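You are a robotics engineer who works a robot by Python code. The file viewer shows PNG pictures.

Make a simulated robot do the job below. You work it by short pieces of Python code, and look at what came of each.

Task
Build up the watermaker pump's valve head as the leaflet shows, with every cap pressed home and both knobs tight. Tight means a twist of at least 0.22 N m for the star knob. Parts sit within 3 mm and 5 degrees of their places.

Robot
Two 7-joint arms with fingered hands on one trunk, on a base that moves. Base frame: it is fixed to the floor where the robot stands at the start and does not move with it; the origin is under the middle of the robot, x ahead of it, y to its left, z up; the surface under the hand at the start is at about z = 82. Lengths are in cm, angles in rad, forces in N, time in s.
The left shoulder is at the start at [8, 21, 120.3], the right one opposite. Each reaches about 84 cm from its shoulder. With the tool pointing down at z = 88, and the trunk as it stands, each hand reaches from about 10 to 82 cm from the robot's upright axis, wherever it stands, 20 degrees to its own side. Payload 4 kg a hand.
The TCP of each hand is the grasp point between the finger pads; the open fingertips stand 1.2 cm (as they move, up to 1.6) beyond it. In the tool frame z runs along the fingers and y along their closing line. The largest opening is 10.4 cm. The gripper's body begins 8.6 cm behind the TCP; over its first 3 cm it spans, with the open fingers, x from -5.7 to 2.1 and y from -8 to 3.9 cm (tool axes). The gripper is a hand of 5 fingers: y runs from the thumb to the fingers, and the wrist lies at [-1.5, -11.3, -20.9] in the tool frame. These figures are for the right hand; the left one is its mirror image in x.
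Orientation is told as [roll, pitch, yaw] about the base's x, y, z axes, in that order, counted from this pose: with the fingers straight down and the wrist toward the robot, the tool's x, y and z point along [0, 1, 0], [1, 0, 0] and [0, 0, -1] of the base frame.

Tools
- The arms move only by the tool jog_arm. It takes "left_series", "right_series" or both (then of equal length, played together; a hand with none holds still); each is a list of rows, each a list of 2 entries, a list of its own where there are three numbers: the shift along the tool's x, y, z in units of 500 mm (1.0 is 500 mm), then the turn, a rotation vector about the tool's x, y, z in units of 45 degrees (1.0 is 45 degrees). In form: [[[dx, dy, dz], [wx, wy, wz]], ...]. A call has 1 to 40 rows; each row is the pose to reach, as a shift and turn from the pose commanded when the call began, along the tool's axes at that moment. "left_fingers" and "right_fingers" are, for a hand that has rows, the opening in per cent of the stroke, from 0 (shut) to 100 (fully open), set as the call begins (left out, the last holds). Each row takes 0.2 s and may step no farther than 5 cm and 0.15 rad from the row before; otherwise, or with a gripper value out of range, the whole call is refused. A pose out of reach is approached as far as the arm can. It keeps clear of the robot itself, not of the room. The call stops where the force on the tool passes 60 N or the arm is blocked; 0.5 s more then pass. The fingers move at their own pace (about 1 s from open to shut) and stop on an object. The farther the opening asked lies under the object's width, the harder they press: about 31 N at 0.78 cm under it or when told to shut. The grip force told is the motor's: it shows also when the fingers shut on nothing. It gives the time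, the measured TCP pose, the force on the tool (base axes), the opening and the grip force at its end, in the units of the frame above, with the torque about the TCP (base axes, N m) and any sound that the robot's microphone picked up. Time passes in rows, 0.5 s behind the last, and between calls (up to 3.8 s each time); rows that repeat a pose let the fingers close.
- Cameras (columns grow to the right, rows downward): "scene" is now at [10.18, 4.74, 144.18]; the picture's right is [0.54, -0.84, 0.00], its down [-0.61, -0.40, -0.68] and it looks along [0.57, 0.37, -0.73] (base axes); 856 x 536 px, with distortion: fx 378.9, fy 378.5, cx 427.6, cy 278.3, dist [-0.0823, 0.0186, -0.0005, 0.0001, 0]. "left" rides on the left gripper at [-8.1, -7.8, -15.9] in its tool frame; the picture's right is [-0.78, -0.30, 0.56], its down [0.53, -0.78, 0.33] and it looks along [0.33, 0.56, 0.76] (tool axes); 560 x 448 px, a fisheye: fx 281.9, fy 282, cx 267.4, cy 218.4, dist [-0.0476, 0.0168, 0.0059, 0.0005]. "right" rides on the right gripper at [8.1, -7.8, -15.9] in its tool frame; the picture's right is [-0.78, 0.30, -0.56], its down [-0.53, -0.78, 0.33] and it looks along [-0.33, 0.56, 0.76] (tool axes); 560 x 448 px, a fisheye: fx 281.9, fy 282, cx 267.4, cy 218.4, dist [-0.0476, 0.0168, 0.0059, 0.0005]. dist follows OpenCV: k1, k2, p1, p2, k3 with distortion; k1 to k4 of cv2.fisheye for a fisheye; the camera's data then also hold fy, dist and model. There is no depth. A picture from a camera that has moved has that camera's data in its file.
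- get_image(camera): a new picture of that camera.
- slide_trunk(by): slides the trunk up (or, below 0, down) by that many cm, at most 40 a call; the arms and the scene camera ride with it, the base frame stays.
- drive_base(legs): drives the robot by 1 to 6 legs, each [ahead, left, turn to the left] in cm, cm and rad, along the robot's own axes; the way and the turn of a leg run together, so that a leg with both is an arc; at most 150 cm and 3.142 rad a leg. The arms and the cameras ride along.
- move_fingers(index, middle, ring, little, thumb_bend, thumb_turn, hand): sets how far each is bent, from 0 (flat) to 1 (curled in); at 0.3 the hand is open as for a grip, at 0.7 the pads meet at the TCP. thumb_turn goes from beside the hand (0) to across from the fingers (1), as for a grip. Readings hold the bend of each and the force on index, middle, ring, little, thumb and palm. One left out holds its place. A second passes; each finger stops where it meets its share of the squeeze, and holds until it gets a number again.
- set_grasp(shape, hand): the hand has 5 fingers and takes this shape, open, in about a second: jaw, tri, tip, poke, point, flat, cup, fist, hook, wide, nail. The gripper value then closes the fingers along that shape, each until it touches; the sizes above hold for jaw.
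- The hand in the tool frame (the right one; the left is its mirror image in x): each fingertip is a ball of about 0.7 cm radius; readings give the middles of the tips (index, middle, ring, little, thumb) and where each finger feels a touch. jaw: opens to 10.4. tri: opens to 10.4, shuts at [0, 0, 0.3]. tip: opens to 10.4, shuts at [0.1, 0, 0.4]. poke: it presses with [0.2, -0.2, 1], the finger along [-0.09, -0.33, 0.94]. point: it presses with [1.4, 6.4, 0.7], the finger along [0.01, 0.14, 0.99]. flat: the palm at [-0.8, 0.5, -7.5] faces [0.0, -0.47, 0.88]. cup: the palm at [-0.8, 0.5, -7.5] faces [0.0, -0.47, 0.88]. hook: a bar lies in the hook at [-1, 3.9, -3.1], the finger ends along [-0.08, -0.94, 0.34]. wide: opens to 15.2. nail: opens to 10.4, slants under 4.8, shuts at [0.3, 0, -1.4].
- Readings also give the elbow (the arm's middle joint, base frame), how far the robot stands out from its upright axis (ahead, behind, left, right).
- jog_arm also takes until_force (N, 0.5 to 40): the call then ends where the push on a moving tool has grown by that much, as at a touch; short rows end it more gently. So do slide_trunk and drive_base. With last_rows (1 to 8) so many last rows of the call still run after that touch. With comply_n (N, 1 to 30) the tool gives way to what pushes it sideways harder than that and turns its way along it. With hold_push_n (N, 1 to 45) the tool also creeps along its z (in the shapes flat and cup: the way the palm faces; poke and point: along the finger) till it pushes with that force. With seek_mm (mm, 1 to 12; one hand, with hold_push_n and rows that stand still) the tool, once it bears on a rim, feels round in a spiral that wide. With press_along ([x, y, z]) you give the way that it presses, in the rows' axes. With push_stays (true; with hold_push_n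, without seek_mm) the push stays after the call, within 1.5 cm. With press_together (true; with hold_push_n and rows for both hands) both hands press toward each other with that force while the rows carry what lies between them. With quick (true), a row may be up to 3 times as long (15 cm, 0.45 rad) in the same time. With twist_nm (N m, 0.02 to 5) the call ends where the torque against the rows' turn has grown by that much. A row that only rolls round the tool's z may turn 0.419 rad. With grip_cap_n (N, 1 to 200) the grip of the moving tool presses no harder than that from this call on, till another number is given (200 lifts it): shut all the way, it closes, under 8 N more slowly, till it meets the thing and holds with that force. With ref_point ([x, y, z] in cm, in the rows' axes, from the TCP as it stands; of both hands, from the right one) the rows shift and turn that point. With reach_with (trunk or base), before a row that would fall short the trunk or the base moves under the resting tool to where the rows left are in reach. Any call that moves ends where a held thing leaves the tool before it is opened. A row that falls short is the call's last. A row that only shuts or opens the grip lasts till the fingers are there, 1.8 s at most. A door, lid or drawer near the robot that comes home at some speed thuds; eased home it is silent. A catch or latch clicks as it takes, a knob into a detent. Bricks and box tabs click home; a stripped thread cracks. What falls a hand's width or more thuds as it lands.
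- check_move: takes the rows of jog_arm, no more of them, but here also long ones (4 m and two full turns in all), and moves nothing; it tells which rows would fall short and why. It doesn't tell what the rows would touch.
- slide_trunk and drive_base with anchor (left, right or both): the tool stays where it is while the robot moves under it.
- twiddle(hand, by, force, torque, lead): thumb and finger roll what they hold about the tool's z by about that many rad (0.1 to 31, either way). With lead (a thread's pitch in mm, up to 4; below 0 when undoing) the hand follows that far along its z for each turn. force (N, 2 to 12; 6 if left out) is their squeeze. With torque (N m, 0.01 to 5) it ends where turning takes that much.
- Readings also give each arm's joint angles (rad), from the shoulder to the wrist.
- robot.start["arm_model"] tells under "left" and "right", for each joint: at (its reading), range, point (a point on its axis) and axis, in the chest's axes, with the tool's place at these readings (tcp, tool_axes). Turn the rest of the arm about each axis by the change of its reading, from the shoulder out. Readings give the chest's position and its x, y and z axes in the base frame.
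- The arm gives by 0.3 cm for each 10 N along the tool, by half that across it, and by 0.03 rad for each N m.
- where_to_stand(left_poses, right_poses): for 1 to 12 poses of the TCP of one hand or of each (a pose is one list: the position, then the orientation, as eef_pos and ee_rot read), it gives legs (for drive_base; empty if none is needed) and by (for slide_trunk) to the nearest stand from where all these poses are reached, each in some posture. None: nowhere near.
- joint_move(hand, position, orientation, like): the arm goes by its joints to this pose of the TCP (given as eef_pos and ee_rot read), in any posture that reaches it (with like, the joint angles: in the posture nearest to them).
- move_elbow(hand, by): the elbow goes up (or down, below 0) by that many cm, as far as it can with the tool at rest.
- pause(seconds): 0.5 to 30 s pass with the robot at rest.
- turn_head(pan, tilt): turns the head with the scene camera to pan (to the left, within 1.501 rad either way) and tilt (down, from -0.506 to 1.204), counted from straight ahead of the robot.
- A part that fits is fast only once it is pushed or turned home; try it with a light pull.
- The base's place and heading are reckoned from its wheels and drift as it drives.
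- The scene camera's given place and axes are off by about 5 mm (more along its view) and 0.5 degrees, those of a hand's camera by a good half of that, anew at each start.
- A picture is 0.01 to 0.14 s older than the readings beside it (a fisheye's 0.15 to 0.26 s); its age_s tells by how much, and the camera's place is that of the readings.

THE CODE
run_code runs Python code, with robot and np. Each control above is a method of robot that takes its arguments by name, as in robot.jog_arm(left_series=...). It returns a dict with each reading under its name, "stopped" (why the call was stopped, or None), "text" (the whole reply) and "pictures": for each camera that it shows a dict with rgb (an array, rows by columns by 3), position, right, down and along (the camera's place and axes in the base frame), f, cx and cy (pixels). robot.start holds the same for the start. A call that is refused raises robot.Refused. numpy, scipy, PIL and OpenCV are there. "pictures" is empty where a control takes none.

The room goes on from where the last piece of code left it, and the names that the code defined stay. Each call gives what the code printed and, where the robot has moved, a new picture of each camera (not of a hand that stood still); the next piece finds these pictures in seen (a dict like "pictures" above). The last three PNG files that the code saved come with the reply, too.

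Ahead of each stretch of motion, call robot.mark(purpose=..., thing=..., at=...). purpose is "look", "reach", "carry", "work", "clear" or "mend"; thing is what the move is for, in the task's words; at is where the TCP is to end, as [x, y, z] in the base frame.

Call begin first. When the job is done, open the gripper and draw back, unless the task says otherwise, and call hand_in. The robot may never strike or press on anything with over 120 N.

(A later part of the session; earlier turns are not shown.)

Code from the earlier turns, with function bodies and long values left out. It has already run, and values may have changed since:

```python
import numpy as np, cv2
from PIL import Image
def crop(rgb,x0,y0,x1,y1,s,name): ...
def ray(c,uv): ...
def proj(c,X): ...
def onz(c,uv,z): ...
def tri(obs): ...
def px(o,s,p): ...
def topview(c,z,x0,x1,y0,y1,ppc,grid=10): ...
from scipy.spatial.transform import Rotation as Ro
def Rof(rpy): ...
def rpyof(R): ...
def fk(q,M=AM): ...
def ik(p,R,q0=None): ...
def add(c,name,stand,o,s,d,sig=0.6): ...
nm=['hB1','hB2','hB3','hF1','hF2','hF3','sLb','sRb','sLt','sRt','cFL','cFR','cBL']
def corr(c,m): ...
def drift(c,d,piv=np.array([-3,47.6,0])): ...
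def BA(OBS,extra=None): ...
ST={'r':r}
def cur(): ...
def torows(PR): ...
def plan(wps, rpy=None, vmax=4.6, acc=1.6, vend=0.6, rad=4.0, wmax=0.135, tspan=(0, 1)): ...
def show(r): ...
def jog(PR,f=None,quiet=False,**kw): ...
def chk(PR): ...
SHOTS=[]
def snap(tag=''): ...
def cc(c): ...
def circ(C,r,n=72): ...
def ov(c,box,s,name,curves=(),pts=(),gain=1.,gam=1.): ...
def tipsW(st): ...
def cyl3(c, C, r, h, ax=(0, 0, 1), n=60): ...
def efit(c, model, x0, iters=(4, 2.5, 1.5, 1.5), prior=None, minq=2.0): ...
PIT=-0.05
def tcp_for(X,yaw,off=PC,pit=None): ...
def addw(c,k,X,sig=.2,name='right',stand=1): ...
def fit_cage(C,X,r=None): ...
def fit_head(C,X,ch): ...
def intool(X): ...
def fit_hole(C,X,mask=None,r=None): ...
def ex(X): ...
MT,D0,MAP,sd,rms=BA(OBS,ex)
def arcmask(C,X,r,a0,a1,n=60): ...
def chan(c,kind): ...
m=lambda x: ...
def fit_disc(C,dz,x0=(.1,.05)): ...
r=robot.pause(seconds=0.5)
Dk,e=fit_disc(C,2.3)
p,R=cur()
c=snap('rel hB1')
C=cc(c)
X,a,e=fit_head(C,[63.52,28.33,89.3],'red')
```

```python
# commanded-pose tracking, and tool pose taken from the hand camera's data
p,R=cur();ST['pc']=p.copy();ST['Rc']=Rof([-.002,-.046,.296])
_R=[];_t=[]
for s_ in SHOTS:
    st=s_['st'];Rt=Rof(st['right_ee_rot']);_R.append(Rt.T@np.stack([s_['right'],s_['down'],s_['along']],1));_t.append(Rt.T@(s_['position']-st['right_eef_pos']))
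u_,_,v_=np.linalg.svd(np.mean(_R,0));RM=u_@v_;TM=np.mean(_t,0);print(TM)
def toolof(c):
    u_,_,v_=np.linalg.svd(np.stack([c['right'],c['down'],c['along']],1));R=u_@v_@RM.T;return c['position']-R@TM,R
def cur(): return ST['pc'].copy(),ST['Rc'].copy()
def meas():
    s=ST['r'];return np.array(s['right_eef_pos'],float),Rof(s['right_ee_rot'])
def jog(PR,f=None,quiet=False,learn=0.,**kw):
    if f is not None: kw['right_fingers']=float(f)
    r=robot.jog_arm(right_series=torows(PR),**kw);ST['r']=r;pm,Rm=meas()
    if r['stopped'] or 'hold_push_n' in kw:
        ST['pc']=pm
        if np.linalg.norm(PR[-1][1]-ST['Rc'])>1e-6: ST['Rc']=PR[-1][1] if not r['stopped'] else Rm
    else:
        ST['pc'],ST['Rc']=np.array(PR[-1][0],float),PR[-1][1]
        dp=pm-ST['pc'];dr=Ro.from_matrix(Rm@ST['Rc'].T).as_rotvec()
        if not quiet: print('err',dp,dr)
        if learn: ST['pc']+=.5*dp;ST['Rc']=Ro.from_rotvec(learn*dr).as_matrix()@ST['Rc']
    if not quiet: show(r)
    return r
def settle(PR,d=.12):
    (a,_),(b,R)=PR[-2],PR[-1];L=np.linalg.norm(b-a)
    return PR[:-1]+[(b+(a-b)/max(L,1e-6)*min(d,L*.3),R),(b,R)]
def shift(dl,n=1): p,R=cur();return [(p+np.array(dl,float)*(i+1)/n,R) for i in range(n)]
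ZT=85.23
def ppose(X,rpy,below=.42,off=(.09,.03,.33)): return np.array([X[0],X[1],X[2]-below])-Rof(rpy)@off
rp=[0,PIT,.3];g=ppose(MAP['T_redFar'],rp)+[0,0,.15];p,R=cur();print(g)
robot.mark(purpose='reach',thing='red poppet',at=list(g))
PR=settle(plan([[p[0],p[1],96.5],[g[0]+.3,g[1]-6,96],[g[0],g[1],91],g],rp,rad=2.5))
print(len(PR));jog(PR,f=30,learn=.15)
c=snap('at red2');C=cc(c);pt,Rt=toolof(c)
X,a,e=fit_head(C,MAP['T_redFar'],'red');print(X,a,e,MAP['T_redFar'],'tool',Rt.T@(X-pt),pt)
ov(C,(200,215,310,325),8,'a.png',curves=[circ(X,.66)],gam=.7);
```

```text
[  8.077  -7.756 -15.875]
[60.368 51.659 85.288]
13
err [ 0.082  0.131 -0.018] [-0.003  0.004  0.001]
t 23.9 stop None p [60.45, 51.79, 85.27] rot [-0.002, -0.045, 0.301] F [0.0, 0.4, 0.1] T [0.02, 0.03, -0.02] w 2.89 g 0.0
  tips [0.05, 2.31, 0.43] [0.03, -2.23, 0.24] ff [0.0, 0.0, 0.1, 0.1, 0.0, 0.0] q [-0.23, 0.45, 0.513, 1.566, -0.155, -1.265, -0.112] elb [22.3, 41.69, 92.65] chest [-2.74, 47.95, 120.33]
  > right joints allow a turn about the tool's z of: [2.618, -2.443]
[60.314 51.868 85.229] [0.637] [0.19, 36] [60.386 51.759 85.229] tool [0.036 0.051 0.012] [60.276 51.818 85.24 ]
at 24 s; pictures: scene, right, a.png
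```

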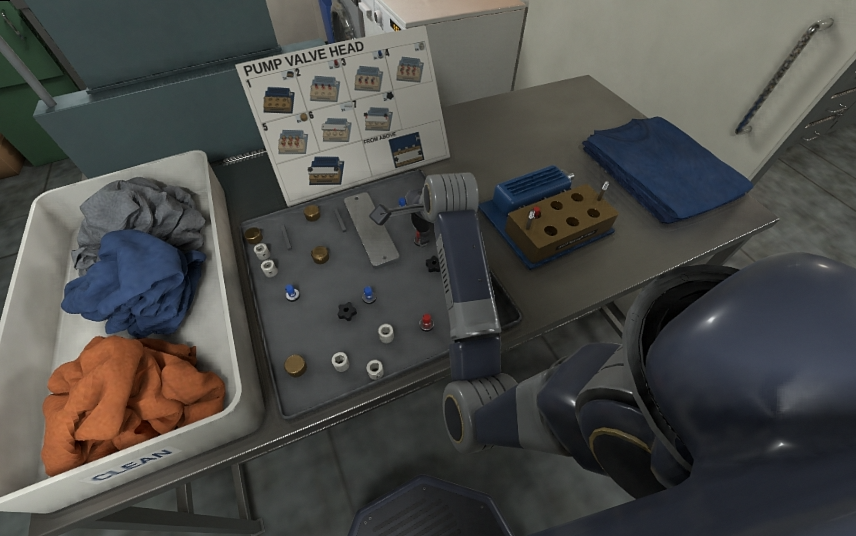

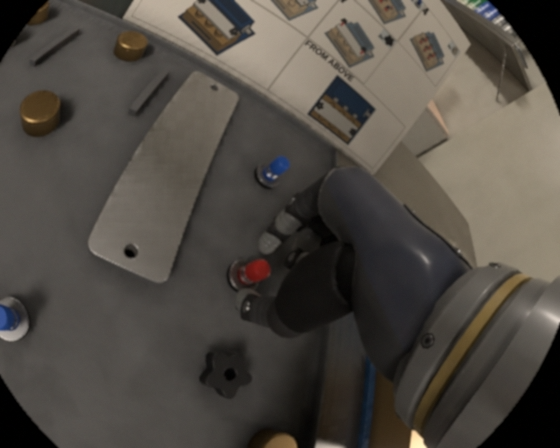

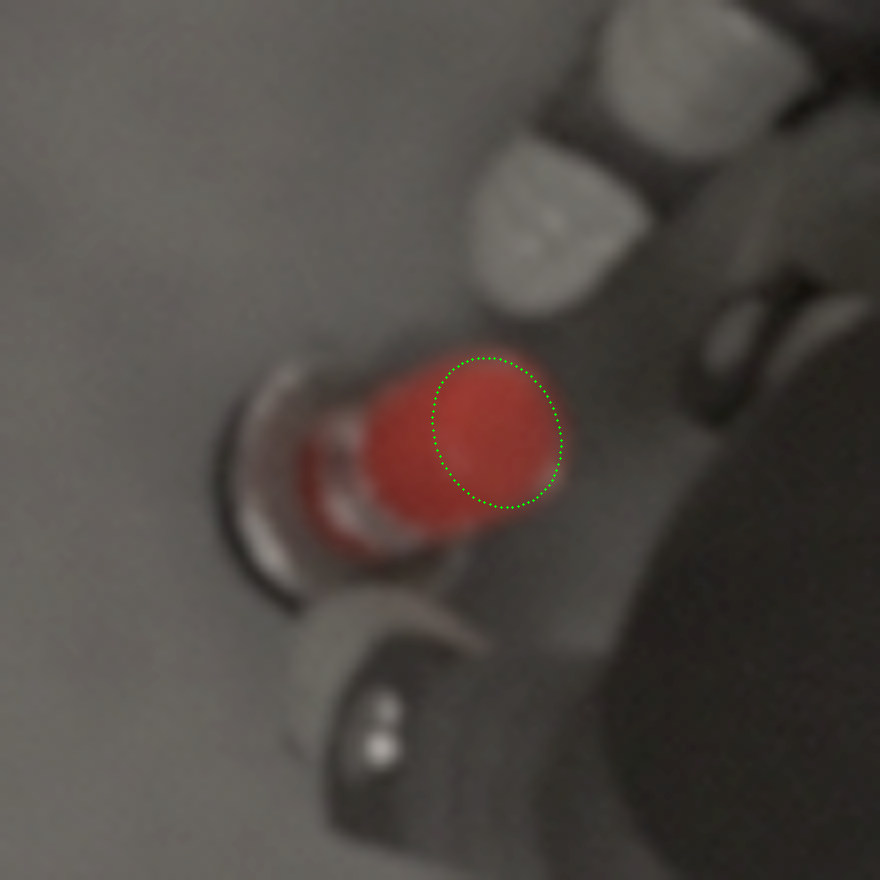

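```python
def close_on(dl,cap=8,n=3):
    p,R=cur();r=jog([(p+dl,R)]*n,f=0,grip_cap_n=cap);return r
r=close_on(np.array([0,0,-.17]))
cg=snap('grip red2');ptg,Rtg=toolof(cg);ZG=cg['position'][2];print(ptg)
if r['right_grasp_force']>1.5:
    p,R=cur();h=MAP['hB2'];rp=[0,PIT,.3]
    g=np.array([h[0],h[1],0])-Rof(rp)@[.15,.05,2.4];g[2]=87.98+(ptg[2]-82.2)+.7;print(g)
    robot.mark(purpose='carry',thing='red poppet',at=[g[0],g[1],89.5])
    PR=settle(plan([p+[0,0,6],[p[0]+2,p[1]-10,96.8],[g[0],g[1],96.8],g],rp,rad=3))
    jog(PR,learn=.15)
    c=snap('hover hB2');C=cc(c)
    def fit_disc(c,zrel):
        C=cc(c);p,R=toolof(c);X=p+R@[.15,.05,2.3];X[2]=c['position'][2]-zrel
        mk=arcmask(C,X,1.25,130,235)|arcmask(C,X,1.25,70,115)
        m=lambda x:[(circ([x[0],x[1],X[2]],1.27,60),'B',mk)]
        x,*e=efit(C,m,[X[0],X[1]],iters=(2.5,1.5,1.5));return np.array([x[0],x[1],X[2]]),e
    Dk,e=fit_disc(c,ZG-82.75);print('disc',Dk,e,'ref',fit_disc(cg,ZG-82.75))
    for k in nm[3:6]: H,a,e=fit_hole(C,MAP[k]);print(k,H-MAP[k],a,e)
    H,a,e=fit_hole(C,h,arcmask(C,h,1.33,120,270),1.335);print('own',H-h,e,'corr',(H-Dk)[:2])
    ov(C,(180,230,290,380),8,'a.png',curves=[circ(Dk,1.27),circ(H,1.335)]+[circ(MAP[k],1.335) for k in nm[3:6]],gam=.6);
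```

```text
err [-0.129  0.045 -0.029] [-0.002  0.001  0.002]
t 25.0 stop None p [60.28, 51.77, 85.08] rot [-0.002, -0.048, 0.302] F [0.6, 0.2, -0.6] T [0.01, 0.0, 0.0] w 0.71 g 5.9
  tips [0.01, 1.22, 0.47] [0.03, -1.4, 0.34] ff [1.3, 0.0, 0.1, 0.0, 1.4, 0.0] q [-0.232, 0.447, 0.513, 1.566, -0.155, -1.262, -0.11] elb [22.06, 41.68, 92.85] chest [-2.74, 47.96, 120.34]
  > left_mean force: [-0.25, 0.31, -0.06]
  > right_mean force: [0.14, 0.12, -0.25]
  > right_touch: [[0.01, 0.66, 0.5], -, -, -, [-0.07, -0.84, 0.46]]
  > right joints allow a turn about the tool's z of: [2.618, -2.443]
[60.219 51.752 85.163]
[66.021 23.158 91.643]
err [-0.261  0.062 -0.033] [-0.002  0.     0.002]
t 28.5 stop None p [65.76, 23.22, 91.61] rot [-0.002, -0.049, 0.302] F [-0.5, -0.2, 0.3] T [-0.01, 0.04, 0.03] w 0.72 g 8.4
  tips [0.28, 0.92, 0.39] [0.11, -1.38, 0.35] ff [6.9, 0.1, 0.0, 0.0, 7.1, 0.0] q [0.463, 0.787, 0.677, 1.384, 0.056, -1.566, -0.869] elb [34.4, 35.64, 98.1] chest [-2.67, 47.85, 120.33]
  > right_touch: [[0.02, 0.58, 0.48], -, -, -, [0.01, -0.87, 0.38]]
  > right joints allow a turn about the tool's z of: [2.793, -1.571]
disc [65.973 23.169 89.09 ] [0.1, 23] ref (array([60.25 , 51.665, 82.75 ]), [0.13, 20])
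hF1 [-0.007  0.11   0.   ] [1.321] [0.2, 60]
hF2 [-0.016  0.116  0.   ] [1.33] [0.17, 60]
hF3 [-0.023  0.115  0.   ] [1.337] [0.1, 60]
own [-0.042  0.106  0.   ] [0.09, 24] corr [0.124 0.288]
at 29 s; pictures: scene, right, a.png
```

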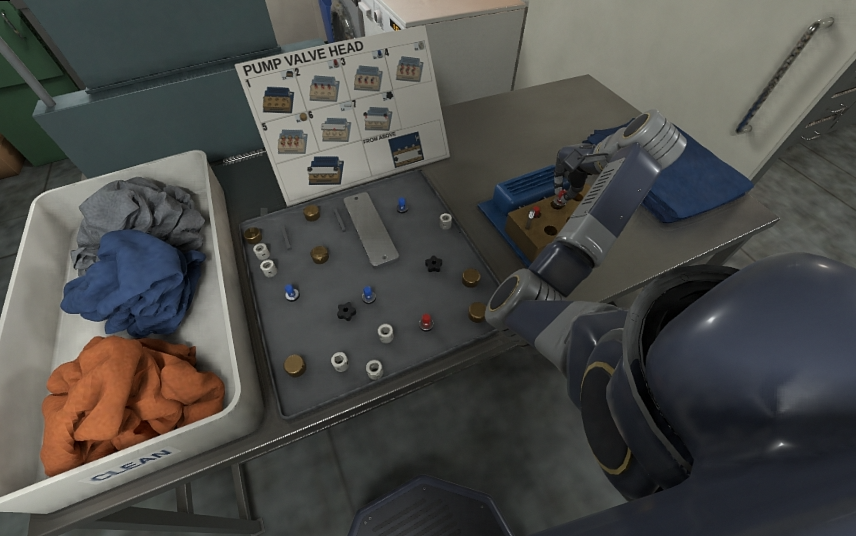

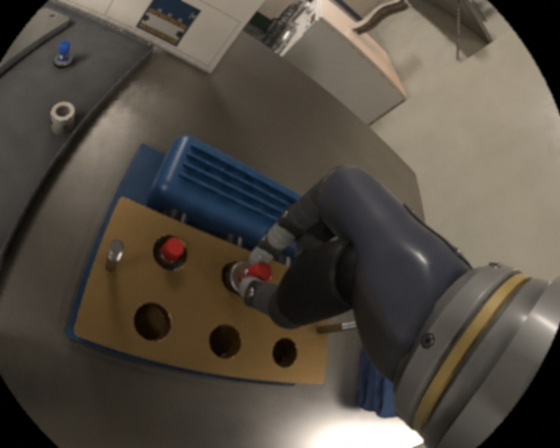

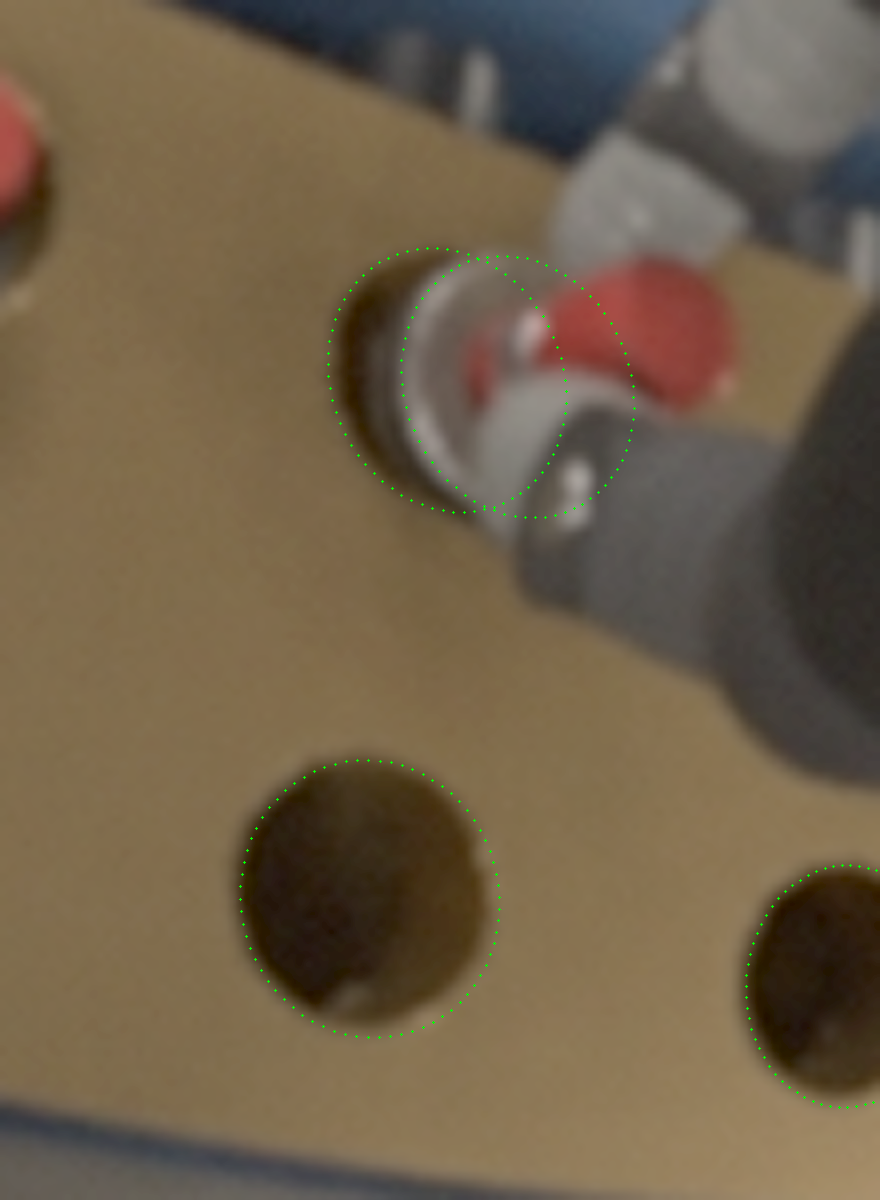

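```python
def insert(corr2,first,total,uf=3.,step=.35):
    p,R=cur();q=p+[corr2[0],corr2[1],0]
    ds=list(np.linspace(first,total,int(np.ceil((total-first)/step))+1))
    return jog([(q+[0,0,-first*.55],R)]+[(q+[0,0,-d],R) for d in ds],until_force=uf)
zt=(toolof(c)[0][2]+meas()[0][2])/2;print(zt)
r=insert((H-Dk)[:2],.45,zt-89.55)
c=snap('in hB2')
ov(cc(c),(195,230,285,315),8,'a.png',curves=[circ(MAP['hB2'],1.335)],gam=.6);
```

```text
91.57531002323829
t 30.1 stop stopped in row 5 (right hand): the force on the tool changed by as much as was asked; the commanded pose now lies on the row's line, as far along as the tool got p [66.14, 23.49, 90.8] rot [-0.004, -0.049, 0.302] F [-0.1, -0.2, 0.8] T [0.03, 0.0, 0.0] w 0.6 g 7.9
  tips [0.29, 0.94, 0.49] [0.23, -1.39, 0.29] ff [7.6, 0.1, 0.1, 0.0, 7.6, 0.0] q [0.456, 0.773, 0.677, 1.375, 0.063, -1.543, -0.866] elb [34.31, 35.77, 97.66] chest [-2.7, 47.85, 120.33]
  > right_touch: [[0.09, 0.57, 0.36], -, -, -, [0.07, -0.87, 0.4]]
  > right joints allow a turn about the tool's z of: [2.793, -1.571]
  > stopped in row 5 (right hand): the force on the tool changed by as much as was asked; the commanded pose now lies on the row's line, as far along as the tool got
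at 30 s; pictures: scene, right, a.png
```

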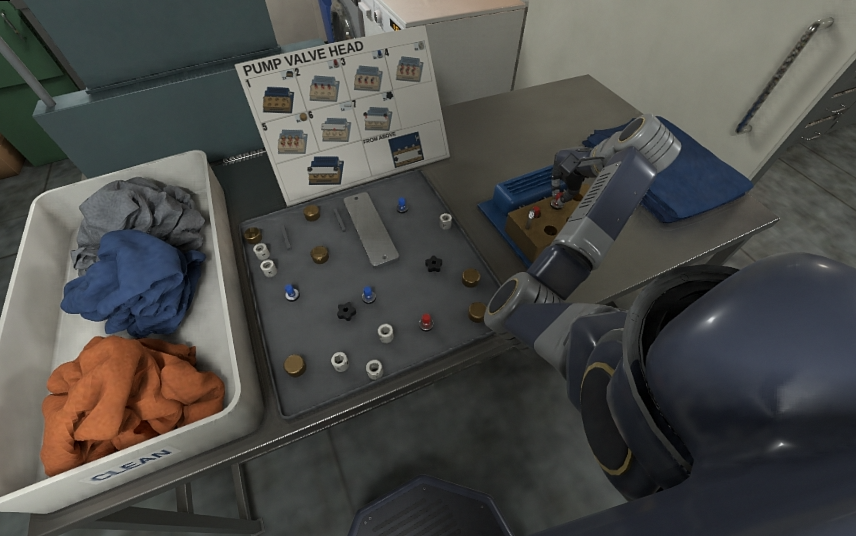

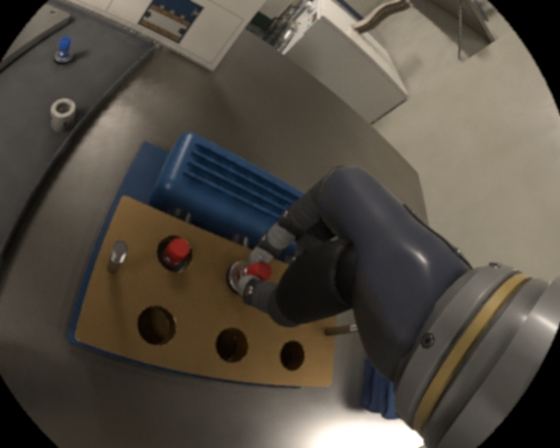

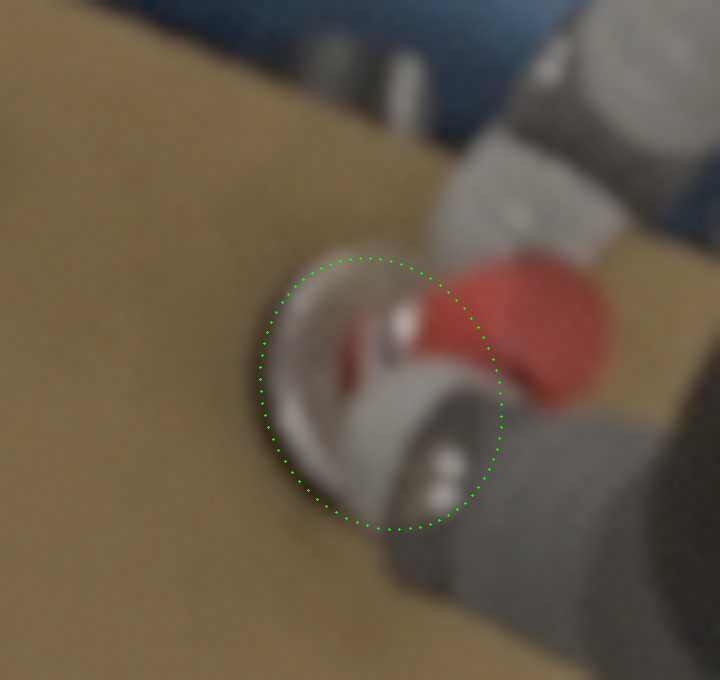

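```python
def reg(c,ks,masks=None):
    # camera shift that puts the visible bores on their mapped places
    C=cc(c)
    m=lambda x:[(circ(MAP[k]-x,1.333,60),'hole',None if not masks or k not in masks else masks[k]) for k in ks]
    x,*e=efit(C,m,[0,0,0],iters=(3,2,1.5),prior=lambda x:x/np.array([1,1,.12])*.3)
    C['position']=C['position']+x;return C,x,e
cprev=SHOTS[-2]
for s_ in (SHOTS[3],SHOTS[5],cprev,c):
    C,x,e=reg(s_,nm[3:6]);pt=toolof(s_)[0];print(s_['tag'],x,e,'tcp',pt+x,'read',s_['st']['right_eef_pos'])
def fit_disc(C,zrel):
    p,R=toolof(C);X=p+R@[.15,.05,2.3];X[2]=C['position'][2]-zrel
    mk=arcmask(C,X,1.25,130,235)|arcmask(C,X,1.25,70,115)
    m=lambda x:[(circ([x[0],x[1],X[2]],1.27,60),'B',mk)]
    x,*e=efit(C,m,[X[0],X[1]],iters=(3,1.5,1.5));return np.array([x[0],x[1],X[2]]),e
ims=[]
for s_,zr,k in((SHOTS[5],17.78+.14,'hB1'),(cprev,ZG-82.75+.14,'hB2'),(c,ZG-82.75+.14,'hB2')):
    C,x,e=reg(s_,nm[3:6]);zr=zr+C['position'][2]-x[2]-s_['position'][2]-.14
    Dk,e=fit_disc(C,zr);print(Dk,e,'corr',(MAP[k]-Dk))
    ims.append(ov(C,(215,245,275,305),7,None,curves=[circ(Dk,1.27),circ(MAP[k],1.335)],gam=.6))
    ims.append(ov(C,(215,245,275,305),7,None,gam=.6))
Image.fromarray(np.vstack([np.hstack(ims[::2]),np.hstack(ims[1::2])])).save('a.png')
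```

```text
hover hB1 [ 0.003 -0.024 -0.015] [0.1, 180] tcp [63.457 27.905 92.446] read [63.49, 27.92, 92.46]
rim hB1 rest [ 0.011 -0.076 -0.069] [0.1, 180] tcp [63.511 28.056 91.081] read [63.48, 28.06, 91.05]
hover hB2 [ 0.004 -0.1    0.031] [0.15, 180] tcp [65.987 23.169 91.572] read [65.76, 23.22, 91.61]
in hB2 [ 0.001 -0.043 -0.044] [0.18, 180] tcp [66.121 23.434 90.752] read [66.14, 23.49, 90.8]
[63.568 28.295 88.801] [0.11, 24] corr [-0.054  0.008 -0.822]
[65.979 23.069 89.121] [0.1, 23] corr [ 0.16   0.283 -1.142]
[66.104 23.425 88.296] [0.14, 24] corr [ 0.034 -0.073 -0.317]
at 30 s; pictures: a.png
```

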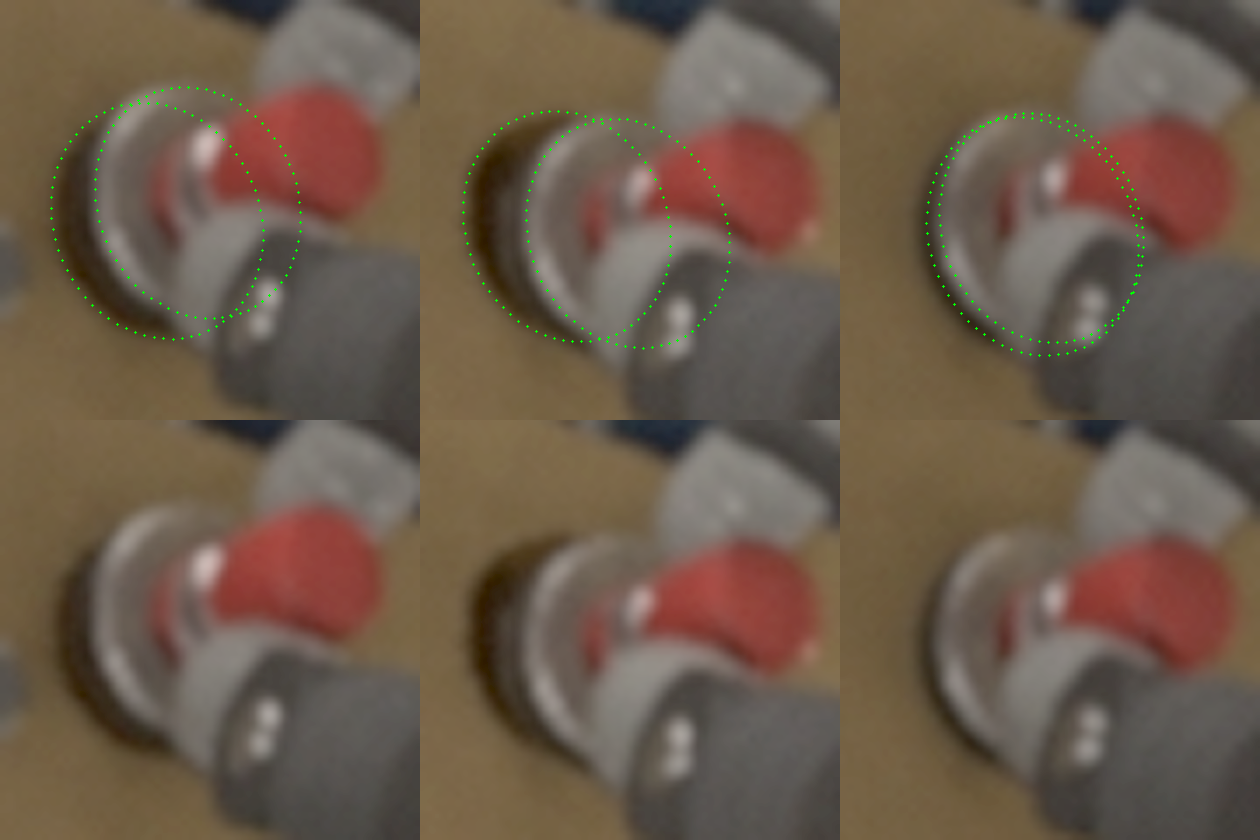

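```python
p,R=cur();q=p+[.075,-.085,0]
r=jog([(q+[0,0,d],R) for d in(.08,0,-.25,-.55,-.9,-1.2)],until_force=3)
c=snap('in hB2 b');C,x,e=reg(c,nm[3:6]);print(x,e,toolof(C)[0])
ov(C,(195,230,285,315),8,'a.png',curves=[circ(MAP['hB2'],1.335)],gam=.6);
```

```text
t 31.6 stop stopped in row 5 (right hand): the force on the tool changed by as much as was asked; the commanded pose now lies on the row's line, as far along as the tool got p [66.07, 23.4, 90.62] rot [-0.002, -0.049, 0.302] F [0.9, 0.7, -0.3] T [0.04, -0.02, 0.0] w 0.76 g 8.0
  tips [0.25, 1.01, 0.54] [0.07, -1.32, 0.2] ff [7.9, 0.0, 0.1, 0.0, 7.4, 0.1] q [0.459, 0.771, 0.677, 1.37, 0.065, -1.538, -0.869] elb [34.11, 35.71, 97.69] chest [-2.67, 47.86, 120.32]
  > right_touch: [[-0.01, 0.46, 0.47], -, -, -, [-0.03, -0.79, 0.3]]
  > right joints allow a turn about the tool's z of: [2.793, -1.571]
  > stopped in row 5 (right hand): the force on the tool changed by as much as was asked; the commanded pose now lies on the row's line, as far along as the tool got
[ 0.025 -0.019 -0.048] [0.18, 180] [66.282 23.225 90.49 ]
at 32 s; pictures: scene, a.png
```

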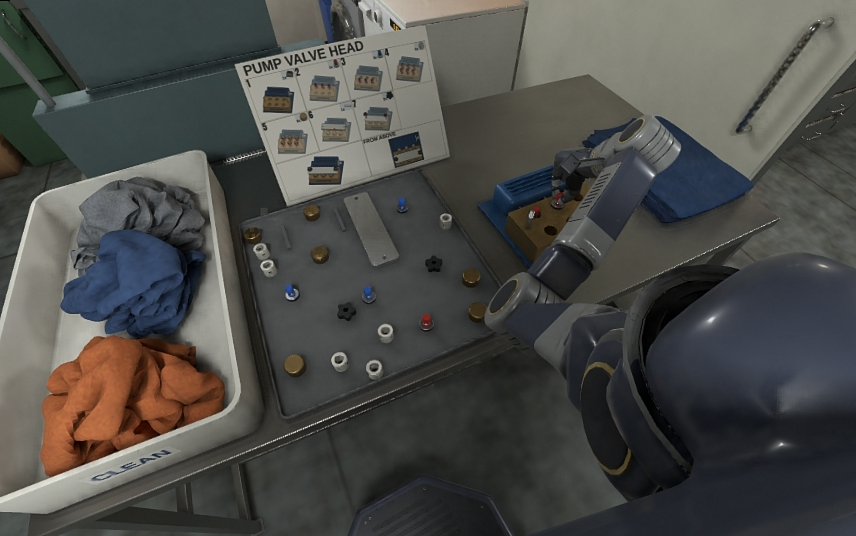

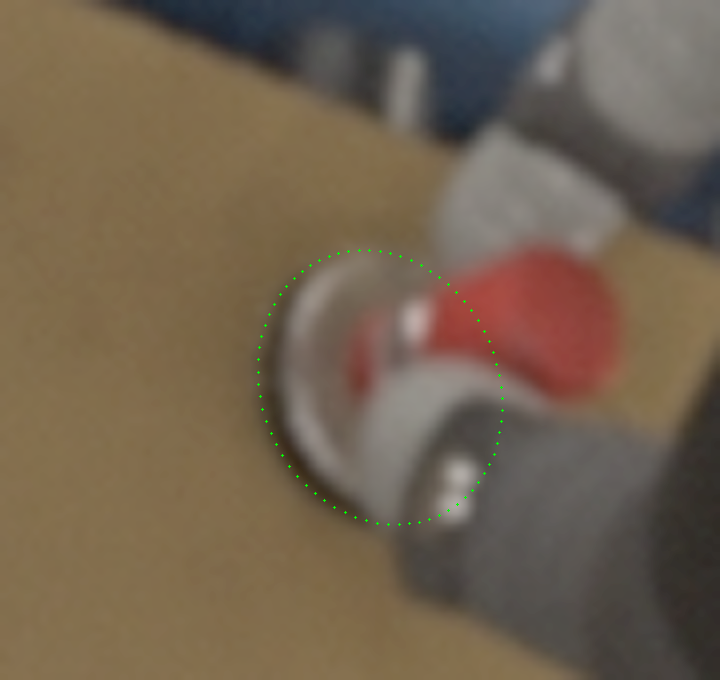

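```python
ims=[]
for s_ in SHOTS[-2:]:
    C,x,e=reg(s_,nm[3:6]+['hB1'])
    for z in (88.3,88.4,88.5):
        Dk,e=fit_disc(C,C['position'][2]-z);print(z,Dk,e,'corr',(MAP['hB2']-Dk)[:2], 'head',fit_head(C,[66.14,23.35,z+2.48],'red')[0])
    ims.append(ov(C,(215,245,280,305),10,None,curves=[circ(Dk,1.27),circ(MAP['hB2'],1.335)],gam=.55))
    ims.append(ov(C,(215,245,280,305),10,None,gam=.55))
Image.fromarray(np.vstack([np.hstack(ims[::2]),np.hstack(ims[1::2])])).save('a.png')
ims=[ov(cc(SHOTS[-1]),(125,230,200,350),8,None,gam=.5),ov(cc(SHOTS[3]),(15,50,135,170),8,None,gam=.7)]
Image.fromarray(np.hstack(ims)).save('b.png')
```

```text
88.3 [66.108 23.428 88.3  ] [0.14, 24] corr [ 0.03  -0.076] head [66.12  23.343 90.78 ]
88.4 [66.05  23.448 88.4  ] [0.1, 24] corr [ 0.089 -0.096] head [66.05  23.377 90.88 ]
88.5 [65.995 23.469 88.5  ] [0.11, 23] corr [ 0.143 -0.117] head [65.987 23.333 90.98 ]
88.3 [66.162 23.314 88.3  ] [0.06, 22] corr [-0.023  0.038] head [66.172 23.284 90.78 ]
88.4 [66.107 23.339 88.4  ] [0.07, 22] corr [0.031 0.013] head [66.104 23.317 90.88 ]
88.5 [66.055 23.362 88.5  ] [0.05, 22] corr [ 0.084 -0.01 ] head [66.035 23.351 90.98 ]
at 32 s; pictures: a.png, b.png
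```

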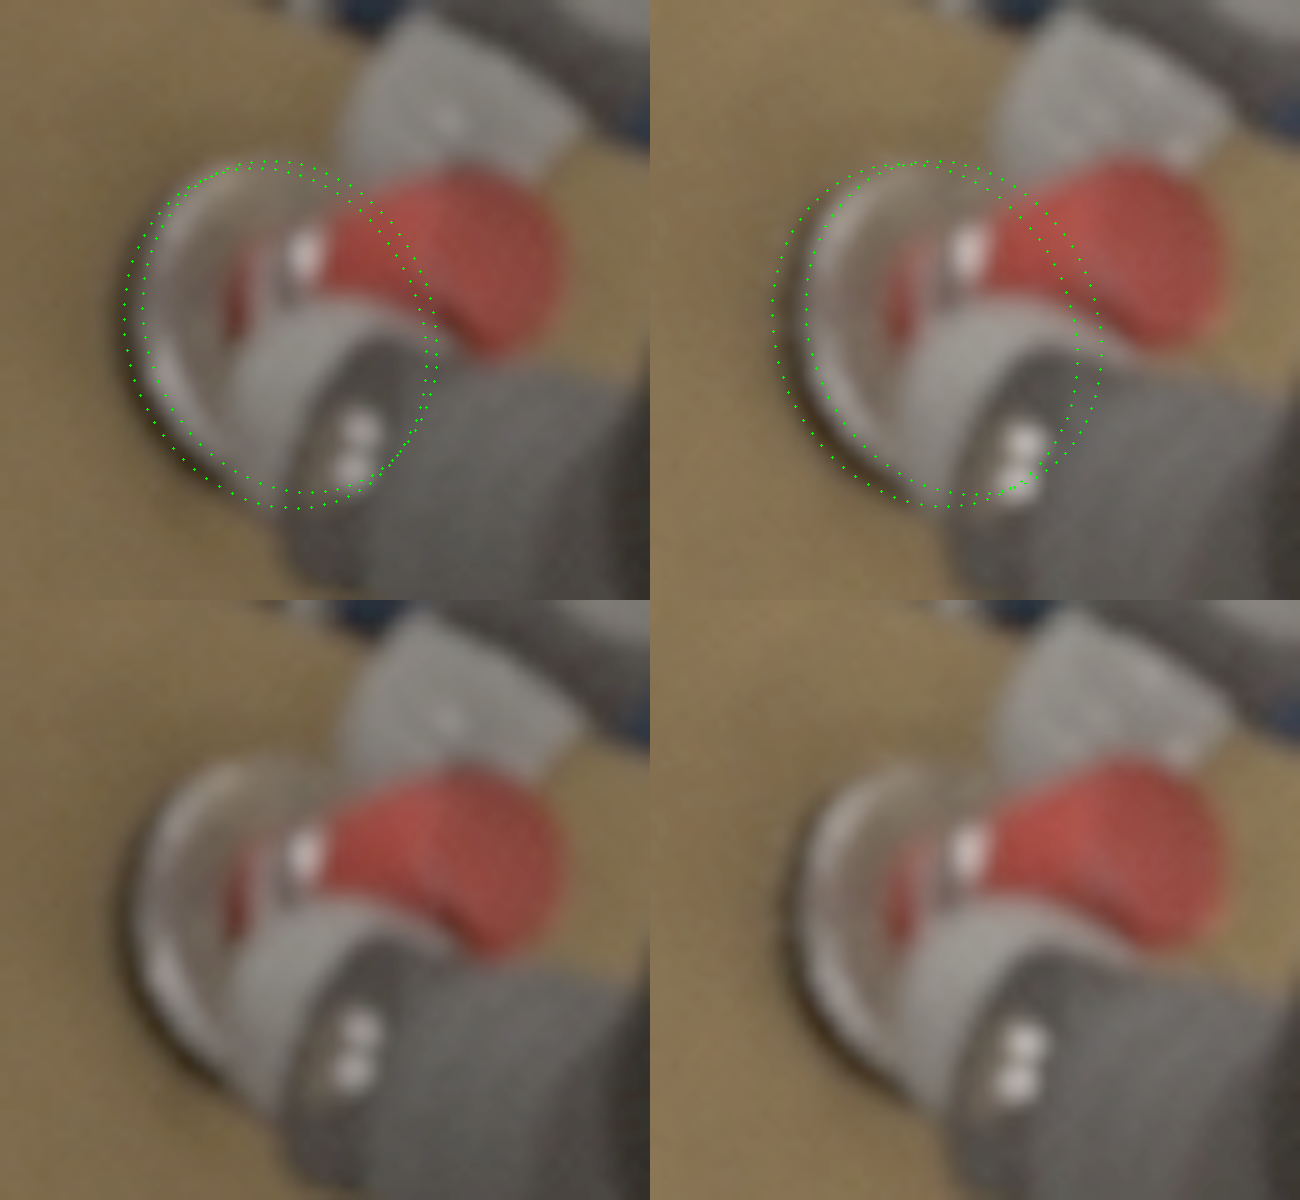

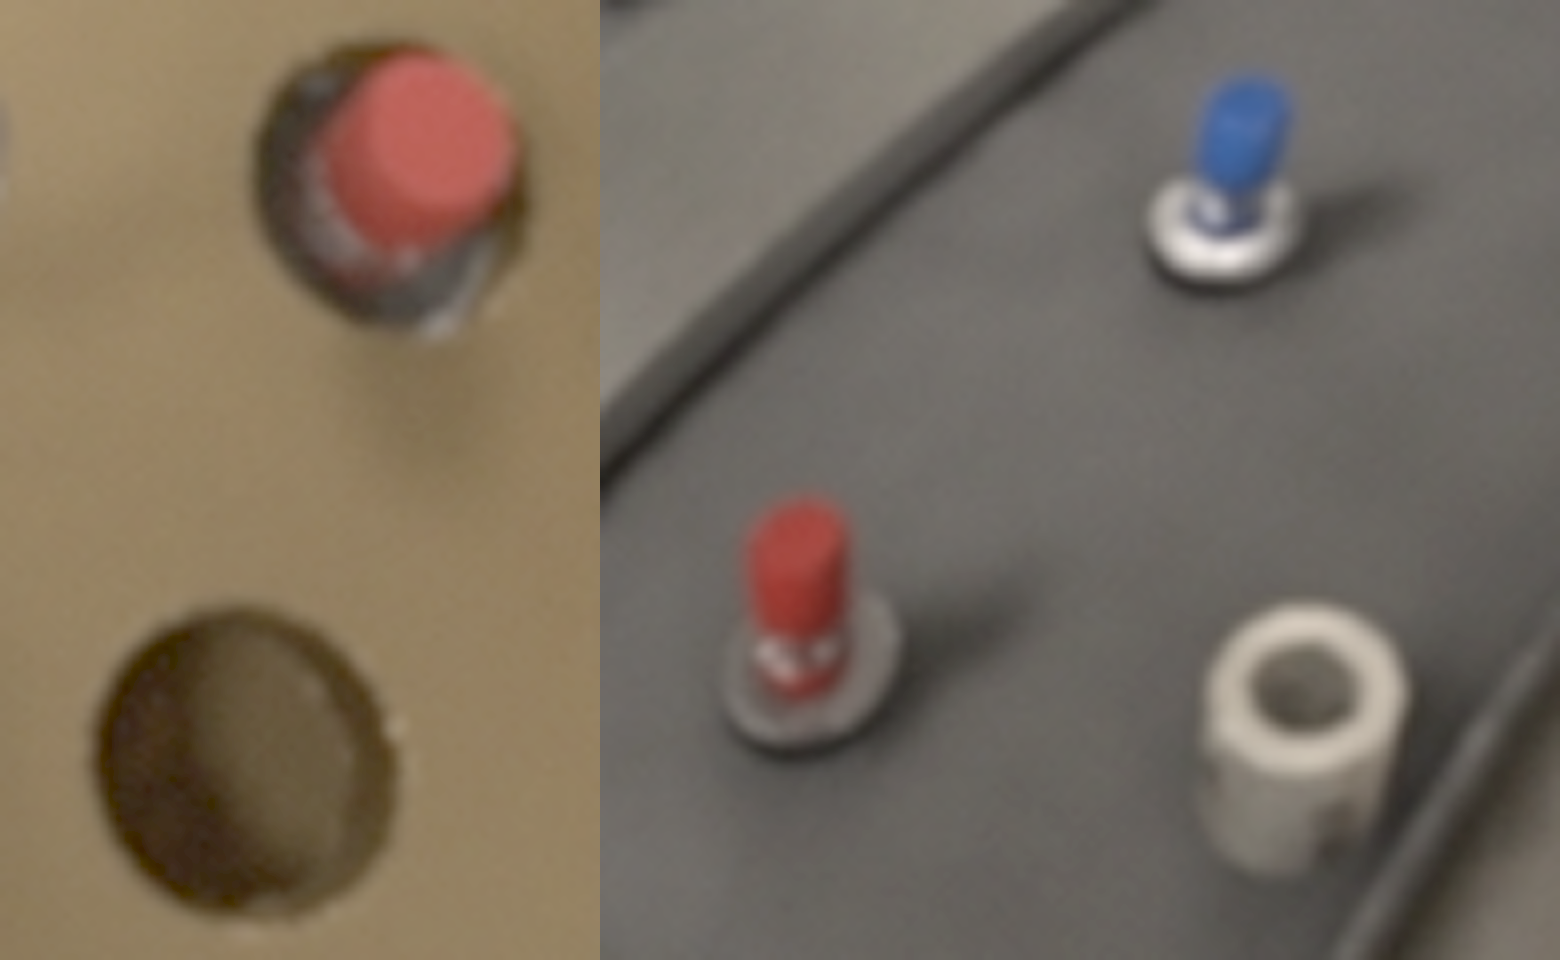

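```python
p,R=cur();q=p+[-.06,.07,0]
r=jog([(p+[0,0,.25],R),(q+[0,0,.3],R),(q+[0,0,.3],R)])
def disc_check(k,zs,ks=None,name='a.png'):
    c=snap('chk '+k);C,x,e=reg(c,ks or nm[3:6]);pt=toolof(C)[0];print('tcp',pt,x,e)
    for z in zs:
        Dk,e=fit_disc(C,C['position'][2]-(pt[2]-z));print(z,Dk,e,'corr',(MAP[k]-Dk)[:2])
    ov(C,(215,245,280,305),10,name,curves=[circ(Dk,1.27),circ(MAP[k],1.335)],gam=.55)
disc_check('hB2',[2.2,2.3,2.4])
```

```text
err [ 0.21 -0.03 -0.11] [-0.004 -0.     0.002]
t 32.2 stop None p [66.22, 23.44, 90.81] rot [-0.004, -0.049, 0.302] F [0.2, 0.5, -1.7] T [0.0, -0.04, -0.01] w 0.76 g 8.3
  tips [0.2, 0.88, 0.5] [0.07, -1.32, 0.2] ff [7.4, 0.1, 0.0, 0.0, 7.5, 0.0] q [0.457, 0.773, 0.675, 1.375, 0.063, -1.545, -0.866] elb [34.2, 35.94, 97.71] chest [-2.67, 47.85, 120.33]
  > right_touch: [[-0.04, 0.55, 0.36], -, -, -, [0.04, -0.77, 0.27]]
  > right joints allow a turn about the tool's z of: [2.793, -1.571]
tcp [66.211 23.197 90.668] [ 0.018 -0.119 -0.152] [0.18, 180]
2.2 [66.067 23.269 88.468] [0.09, 23] corr [0.072 0.083]
2.3 [66.122 23.249 88.368] [0.08, 23] corr [0.016 0.103]
2.4 [66.176 23.227 88.268] [0.06, 23] corr [-0.038  0.125]
at 32 s; pictures: scene, a.png
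```

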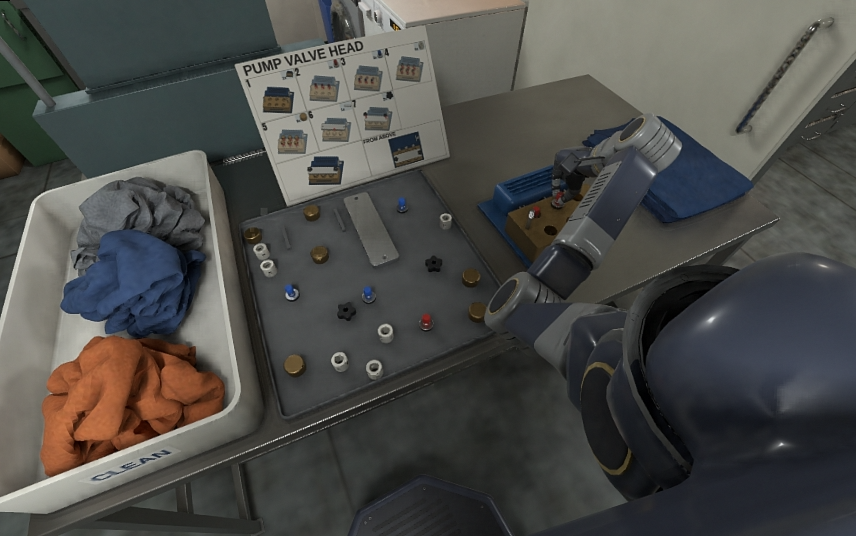

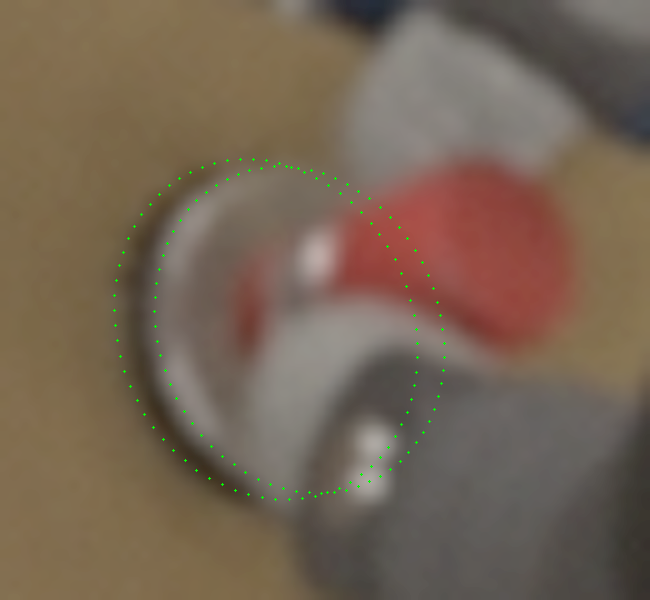

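```python
r=robot.pause(seconds=0.5);ST['r']=r;show(r)
disc_check('hB2',[2.2,2.3,2.4])
```

```text
t 32.7 stop None p [66.21, 23.44, 90.78] rot [-0.002, -0.049, 0.302] F [0.4, -0.1, -0.1] T [0.04, 0.02, -0.05] w 0.72 g 7.9
  tips [0.05, 0.93, 0.49] [0.06, -1.44, 0.28] ff [7.2, 0.1, 0.1, 0.1, 7.1, 0.1] q [0.457, 0.773, 0.675, 1.375, 0.063, -1.545, -0.866] elb [34.08, 36.0, 98.07] chest [-2.67, 47.85, 120.33]
  > left_mean force: [-0.16, -0.26, -0.16]
  > right_mean force: [0.12, 0.32, -0.5]
  > right_touch: [[0.03, 0.46, 0.37], -, -, -, [-0.02, -0.82, 0.31]]
tcp [66.185 23.263 90.723] [ 0.002 -0.06  -0.065] [0.18, 180]
2.2 [66.041 23.333 88.523] [0.08, 23] corr [0.098 0.019]
2.3 [66.095 23.307 88.423] [0.09, 23] corr [0.043 0.045]
2.4 [66.151 23.288 88.323] [0.09, 23] corr [-0.012  0.064]
at 33 s; pictures: scene, a.png
```

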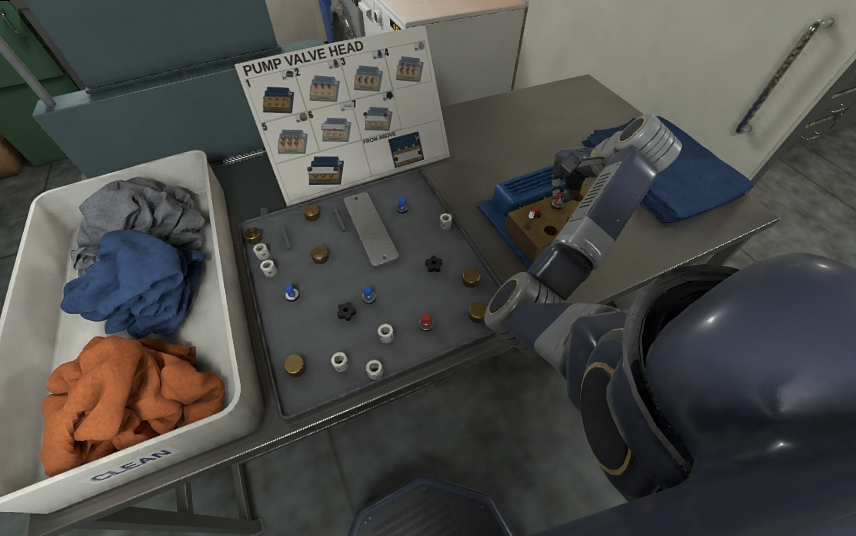

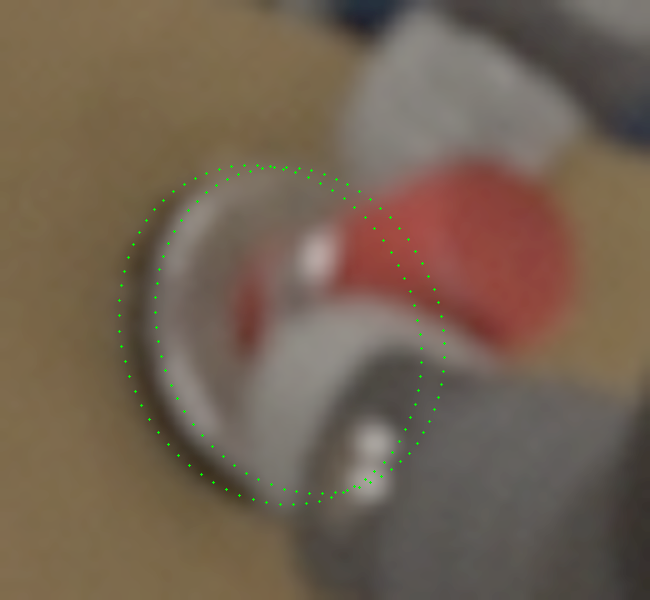

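```python
p,R=cur();q=p+[.11,0,0]
r=jog([(q+[0,0,d],R) for d in(.03,0,-.12,-.24,-.36,-.48,-.62,-.8,-1.05,-1.3)],until_force=2.2)
disc_check('hB2',[2.1,2.2,2.3])
```

```text
err [ 0.08  0.08 -0.02] [-0.002  0.     0.002]
t 35.1 stop None p [66.2, 23.55, 89.6] rot [-0.002, -0.049, 0.302] F [-0.6, 0.0, -0.3] T [-0.05, 0.0, 0.01] w 0.61 g 8.5
  tips [0.08, 0.87, 0.4] [0.06, -1.44, 0.28] ff [7.5, 0.0, 0.1, 0.1, 7.5, 0.0] q [0.456, 0.754, 0.681, 1.36, 0.075, -1.513, -0.874] elb [33.77, 35.67, 97.23] chest [-2.66, 47.85, 120.33]
  > right_touch: [[0.01, 0.42, 0.33], -, -, -, [-0.08, -0.89, 0.31]]
  > right joints allow a turn about the tool's z of: [2.793, -1.571]
tcp [66.276 23.273 89.653] [ 0.081 -0.014  0.159] [0.18, 180]
2.1 [66.603 23.446 87.553] [0.41, 8] corr [-0.465 -0.094]
numpy/_core/fromnumeric.py:3860: RuntimeWarning: Mean of empty slice.
  return _methods._mean(a, axis=axis, dtype=dtype,
numpy/_core/_methods.py:144: RuntimeWarning: invalid value encountered in scalar divide
  ret = ret.dtype.type(ret / rcount)
2.2 [66.29  23.358 87.453] [nan, 3] corr [-0.152 -0.006]
2.3 [66.712 23.399 87.353] [0.33, 8] corr [-0.573 -0.047]
at 35 s; pictures: scene, right, a.png
```

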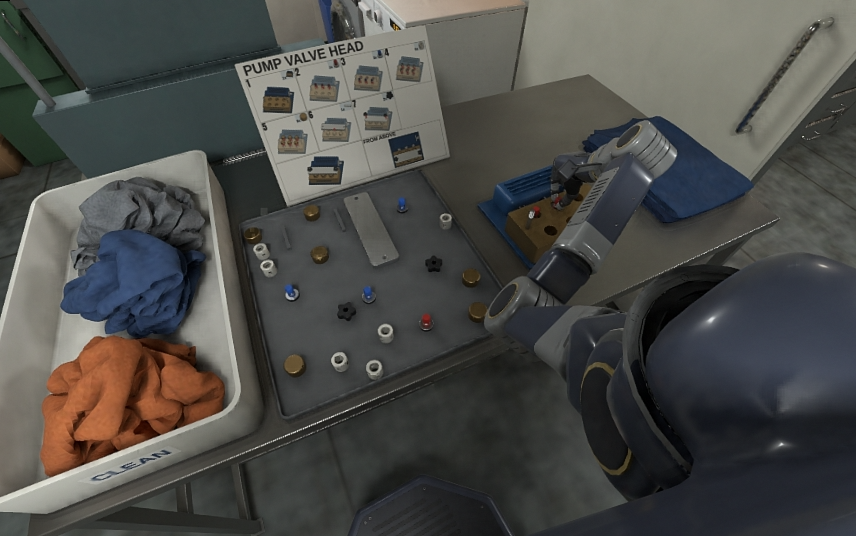

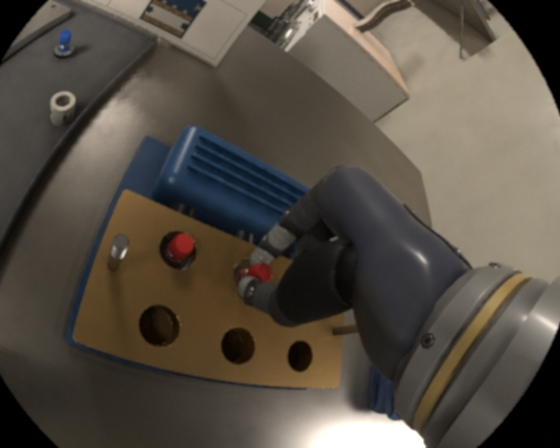

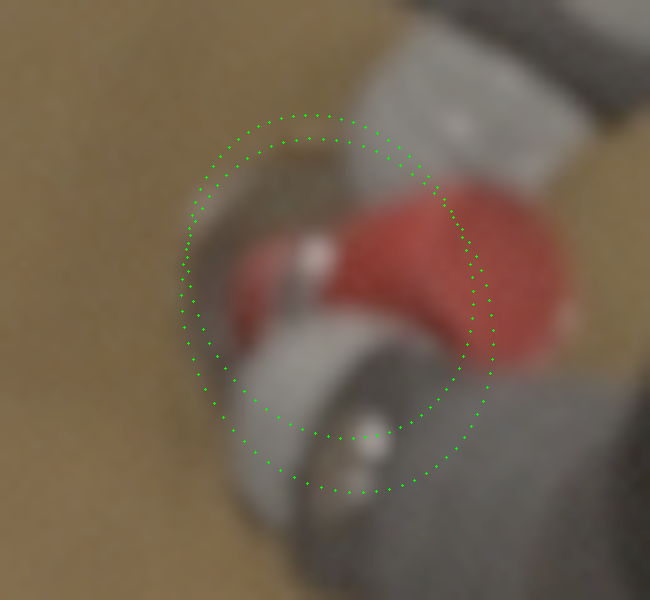

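```python
def leave(g,rp,zup=96.3,zlow=90.5,still=2,via=None,tspan=(.15,.9)):
    p,R=cur();g=np.array(g,float);d=g[:2]-p[:2];L=np.linalg.norm(d);e=d/L
    # stay high until past the left stud, then sink toward the part
    k=max((MAP['sLt'][:2]-p[:2])@e+7,5)
    w=[[p[0],p[1],zup]]+([[*(p[:2]+e*k),zup]] if k<L-6 else [])+(via or [])+[[g[0],g[1],zlow],g]
    return [(p+[0,0,.05],R)]*still+settle(plan(w,rp,rad=3,tspan=tspan))
for yaw in (.45,.9):
    rp=[0,PIT,yaw];g=ppose(MAP['T_redNear'],rp)+[0,0,.15]
    PR=leave(g,rp);print(len(PR));chk(PR)
```

```text
17
every row is in reach
right fingertips at the last pose, as now bent (base frame): [[41.3, 50.4, 84.8], [40.4, 48.9, 91.1], [40.8, 47.3, 91.7], [41.3, 46.2, 92.2], [39.2, 49.4, 84.8]]
17
every row is in reach
right fingertips at the last pose, as now bent (base frame): [[41.0, 50.7, 84.8], [40.9, 49.0, 91.1], [42.0, 47.7, 91.8], [42.9, 46.9, 92.3], [39.6, 48.9, 84.8]]
at 35 s; pictures: scene
```

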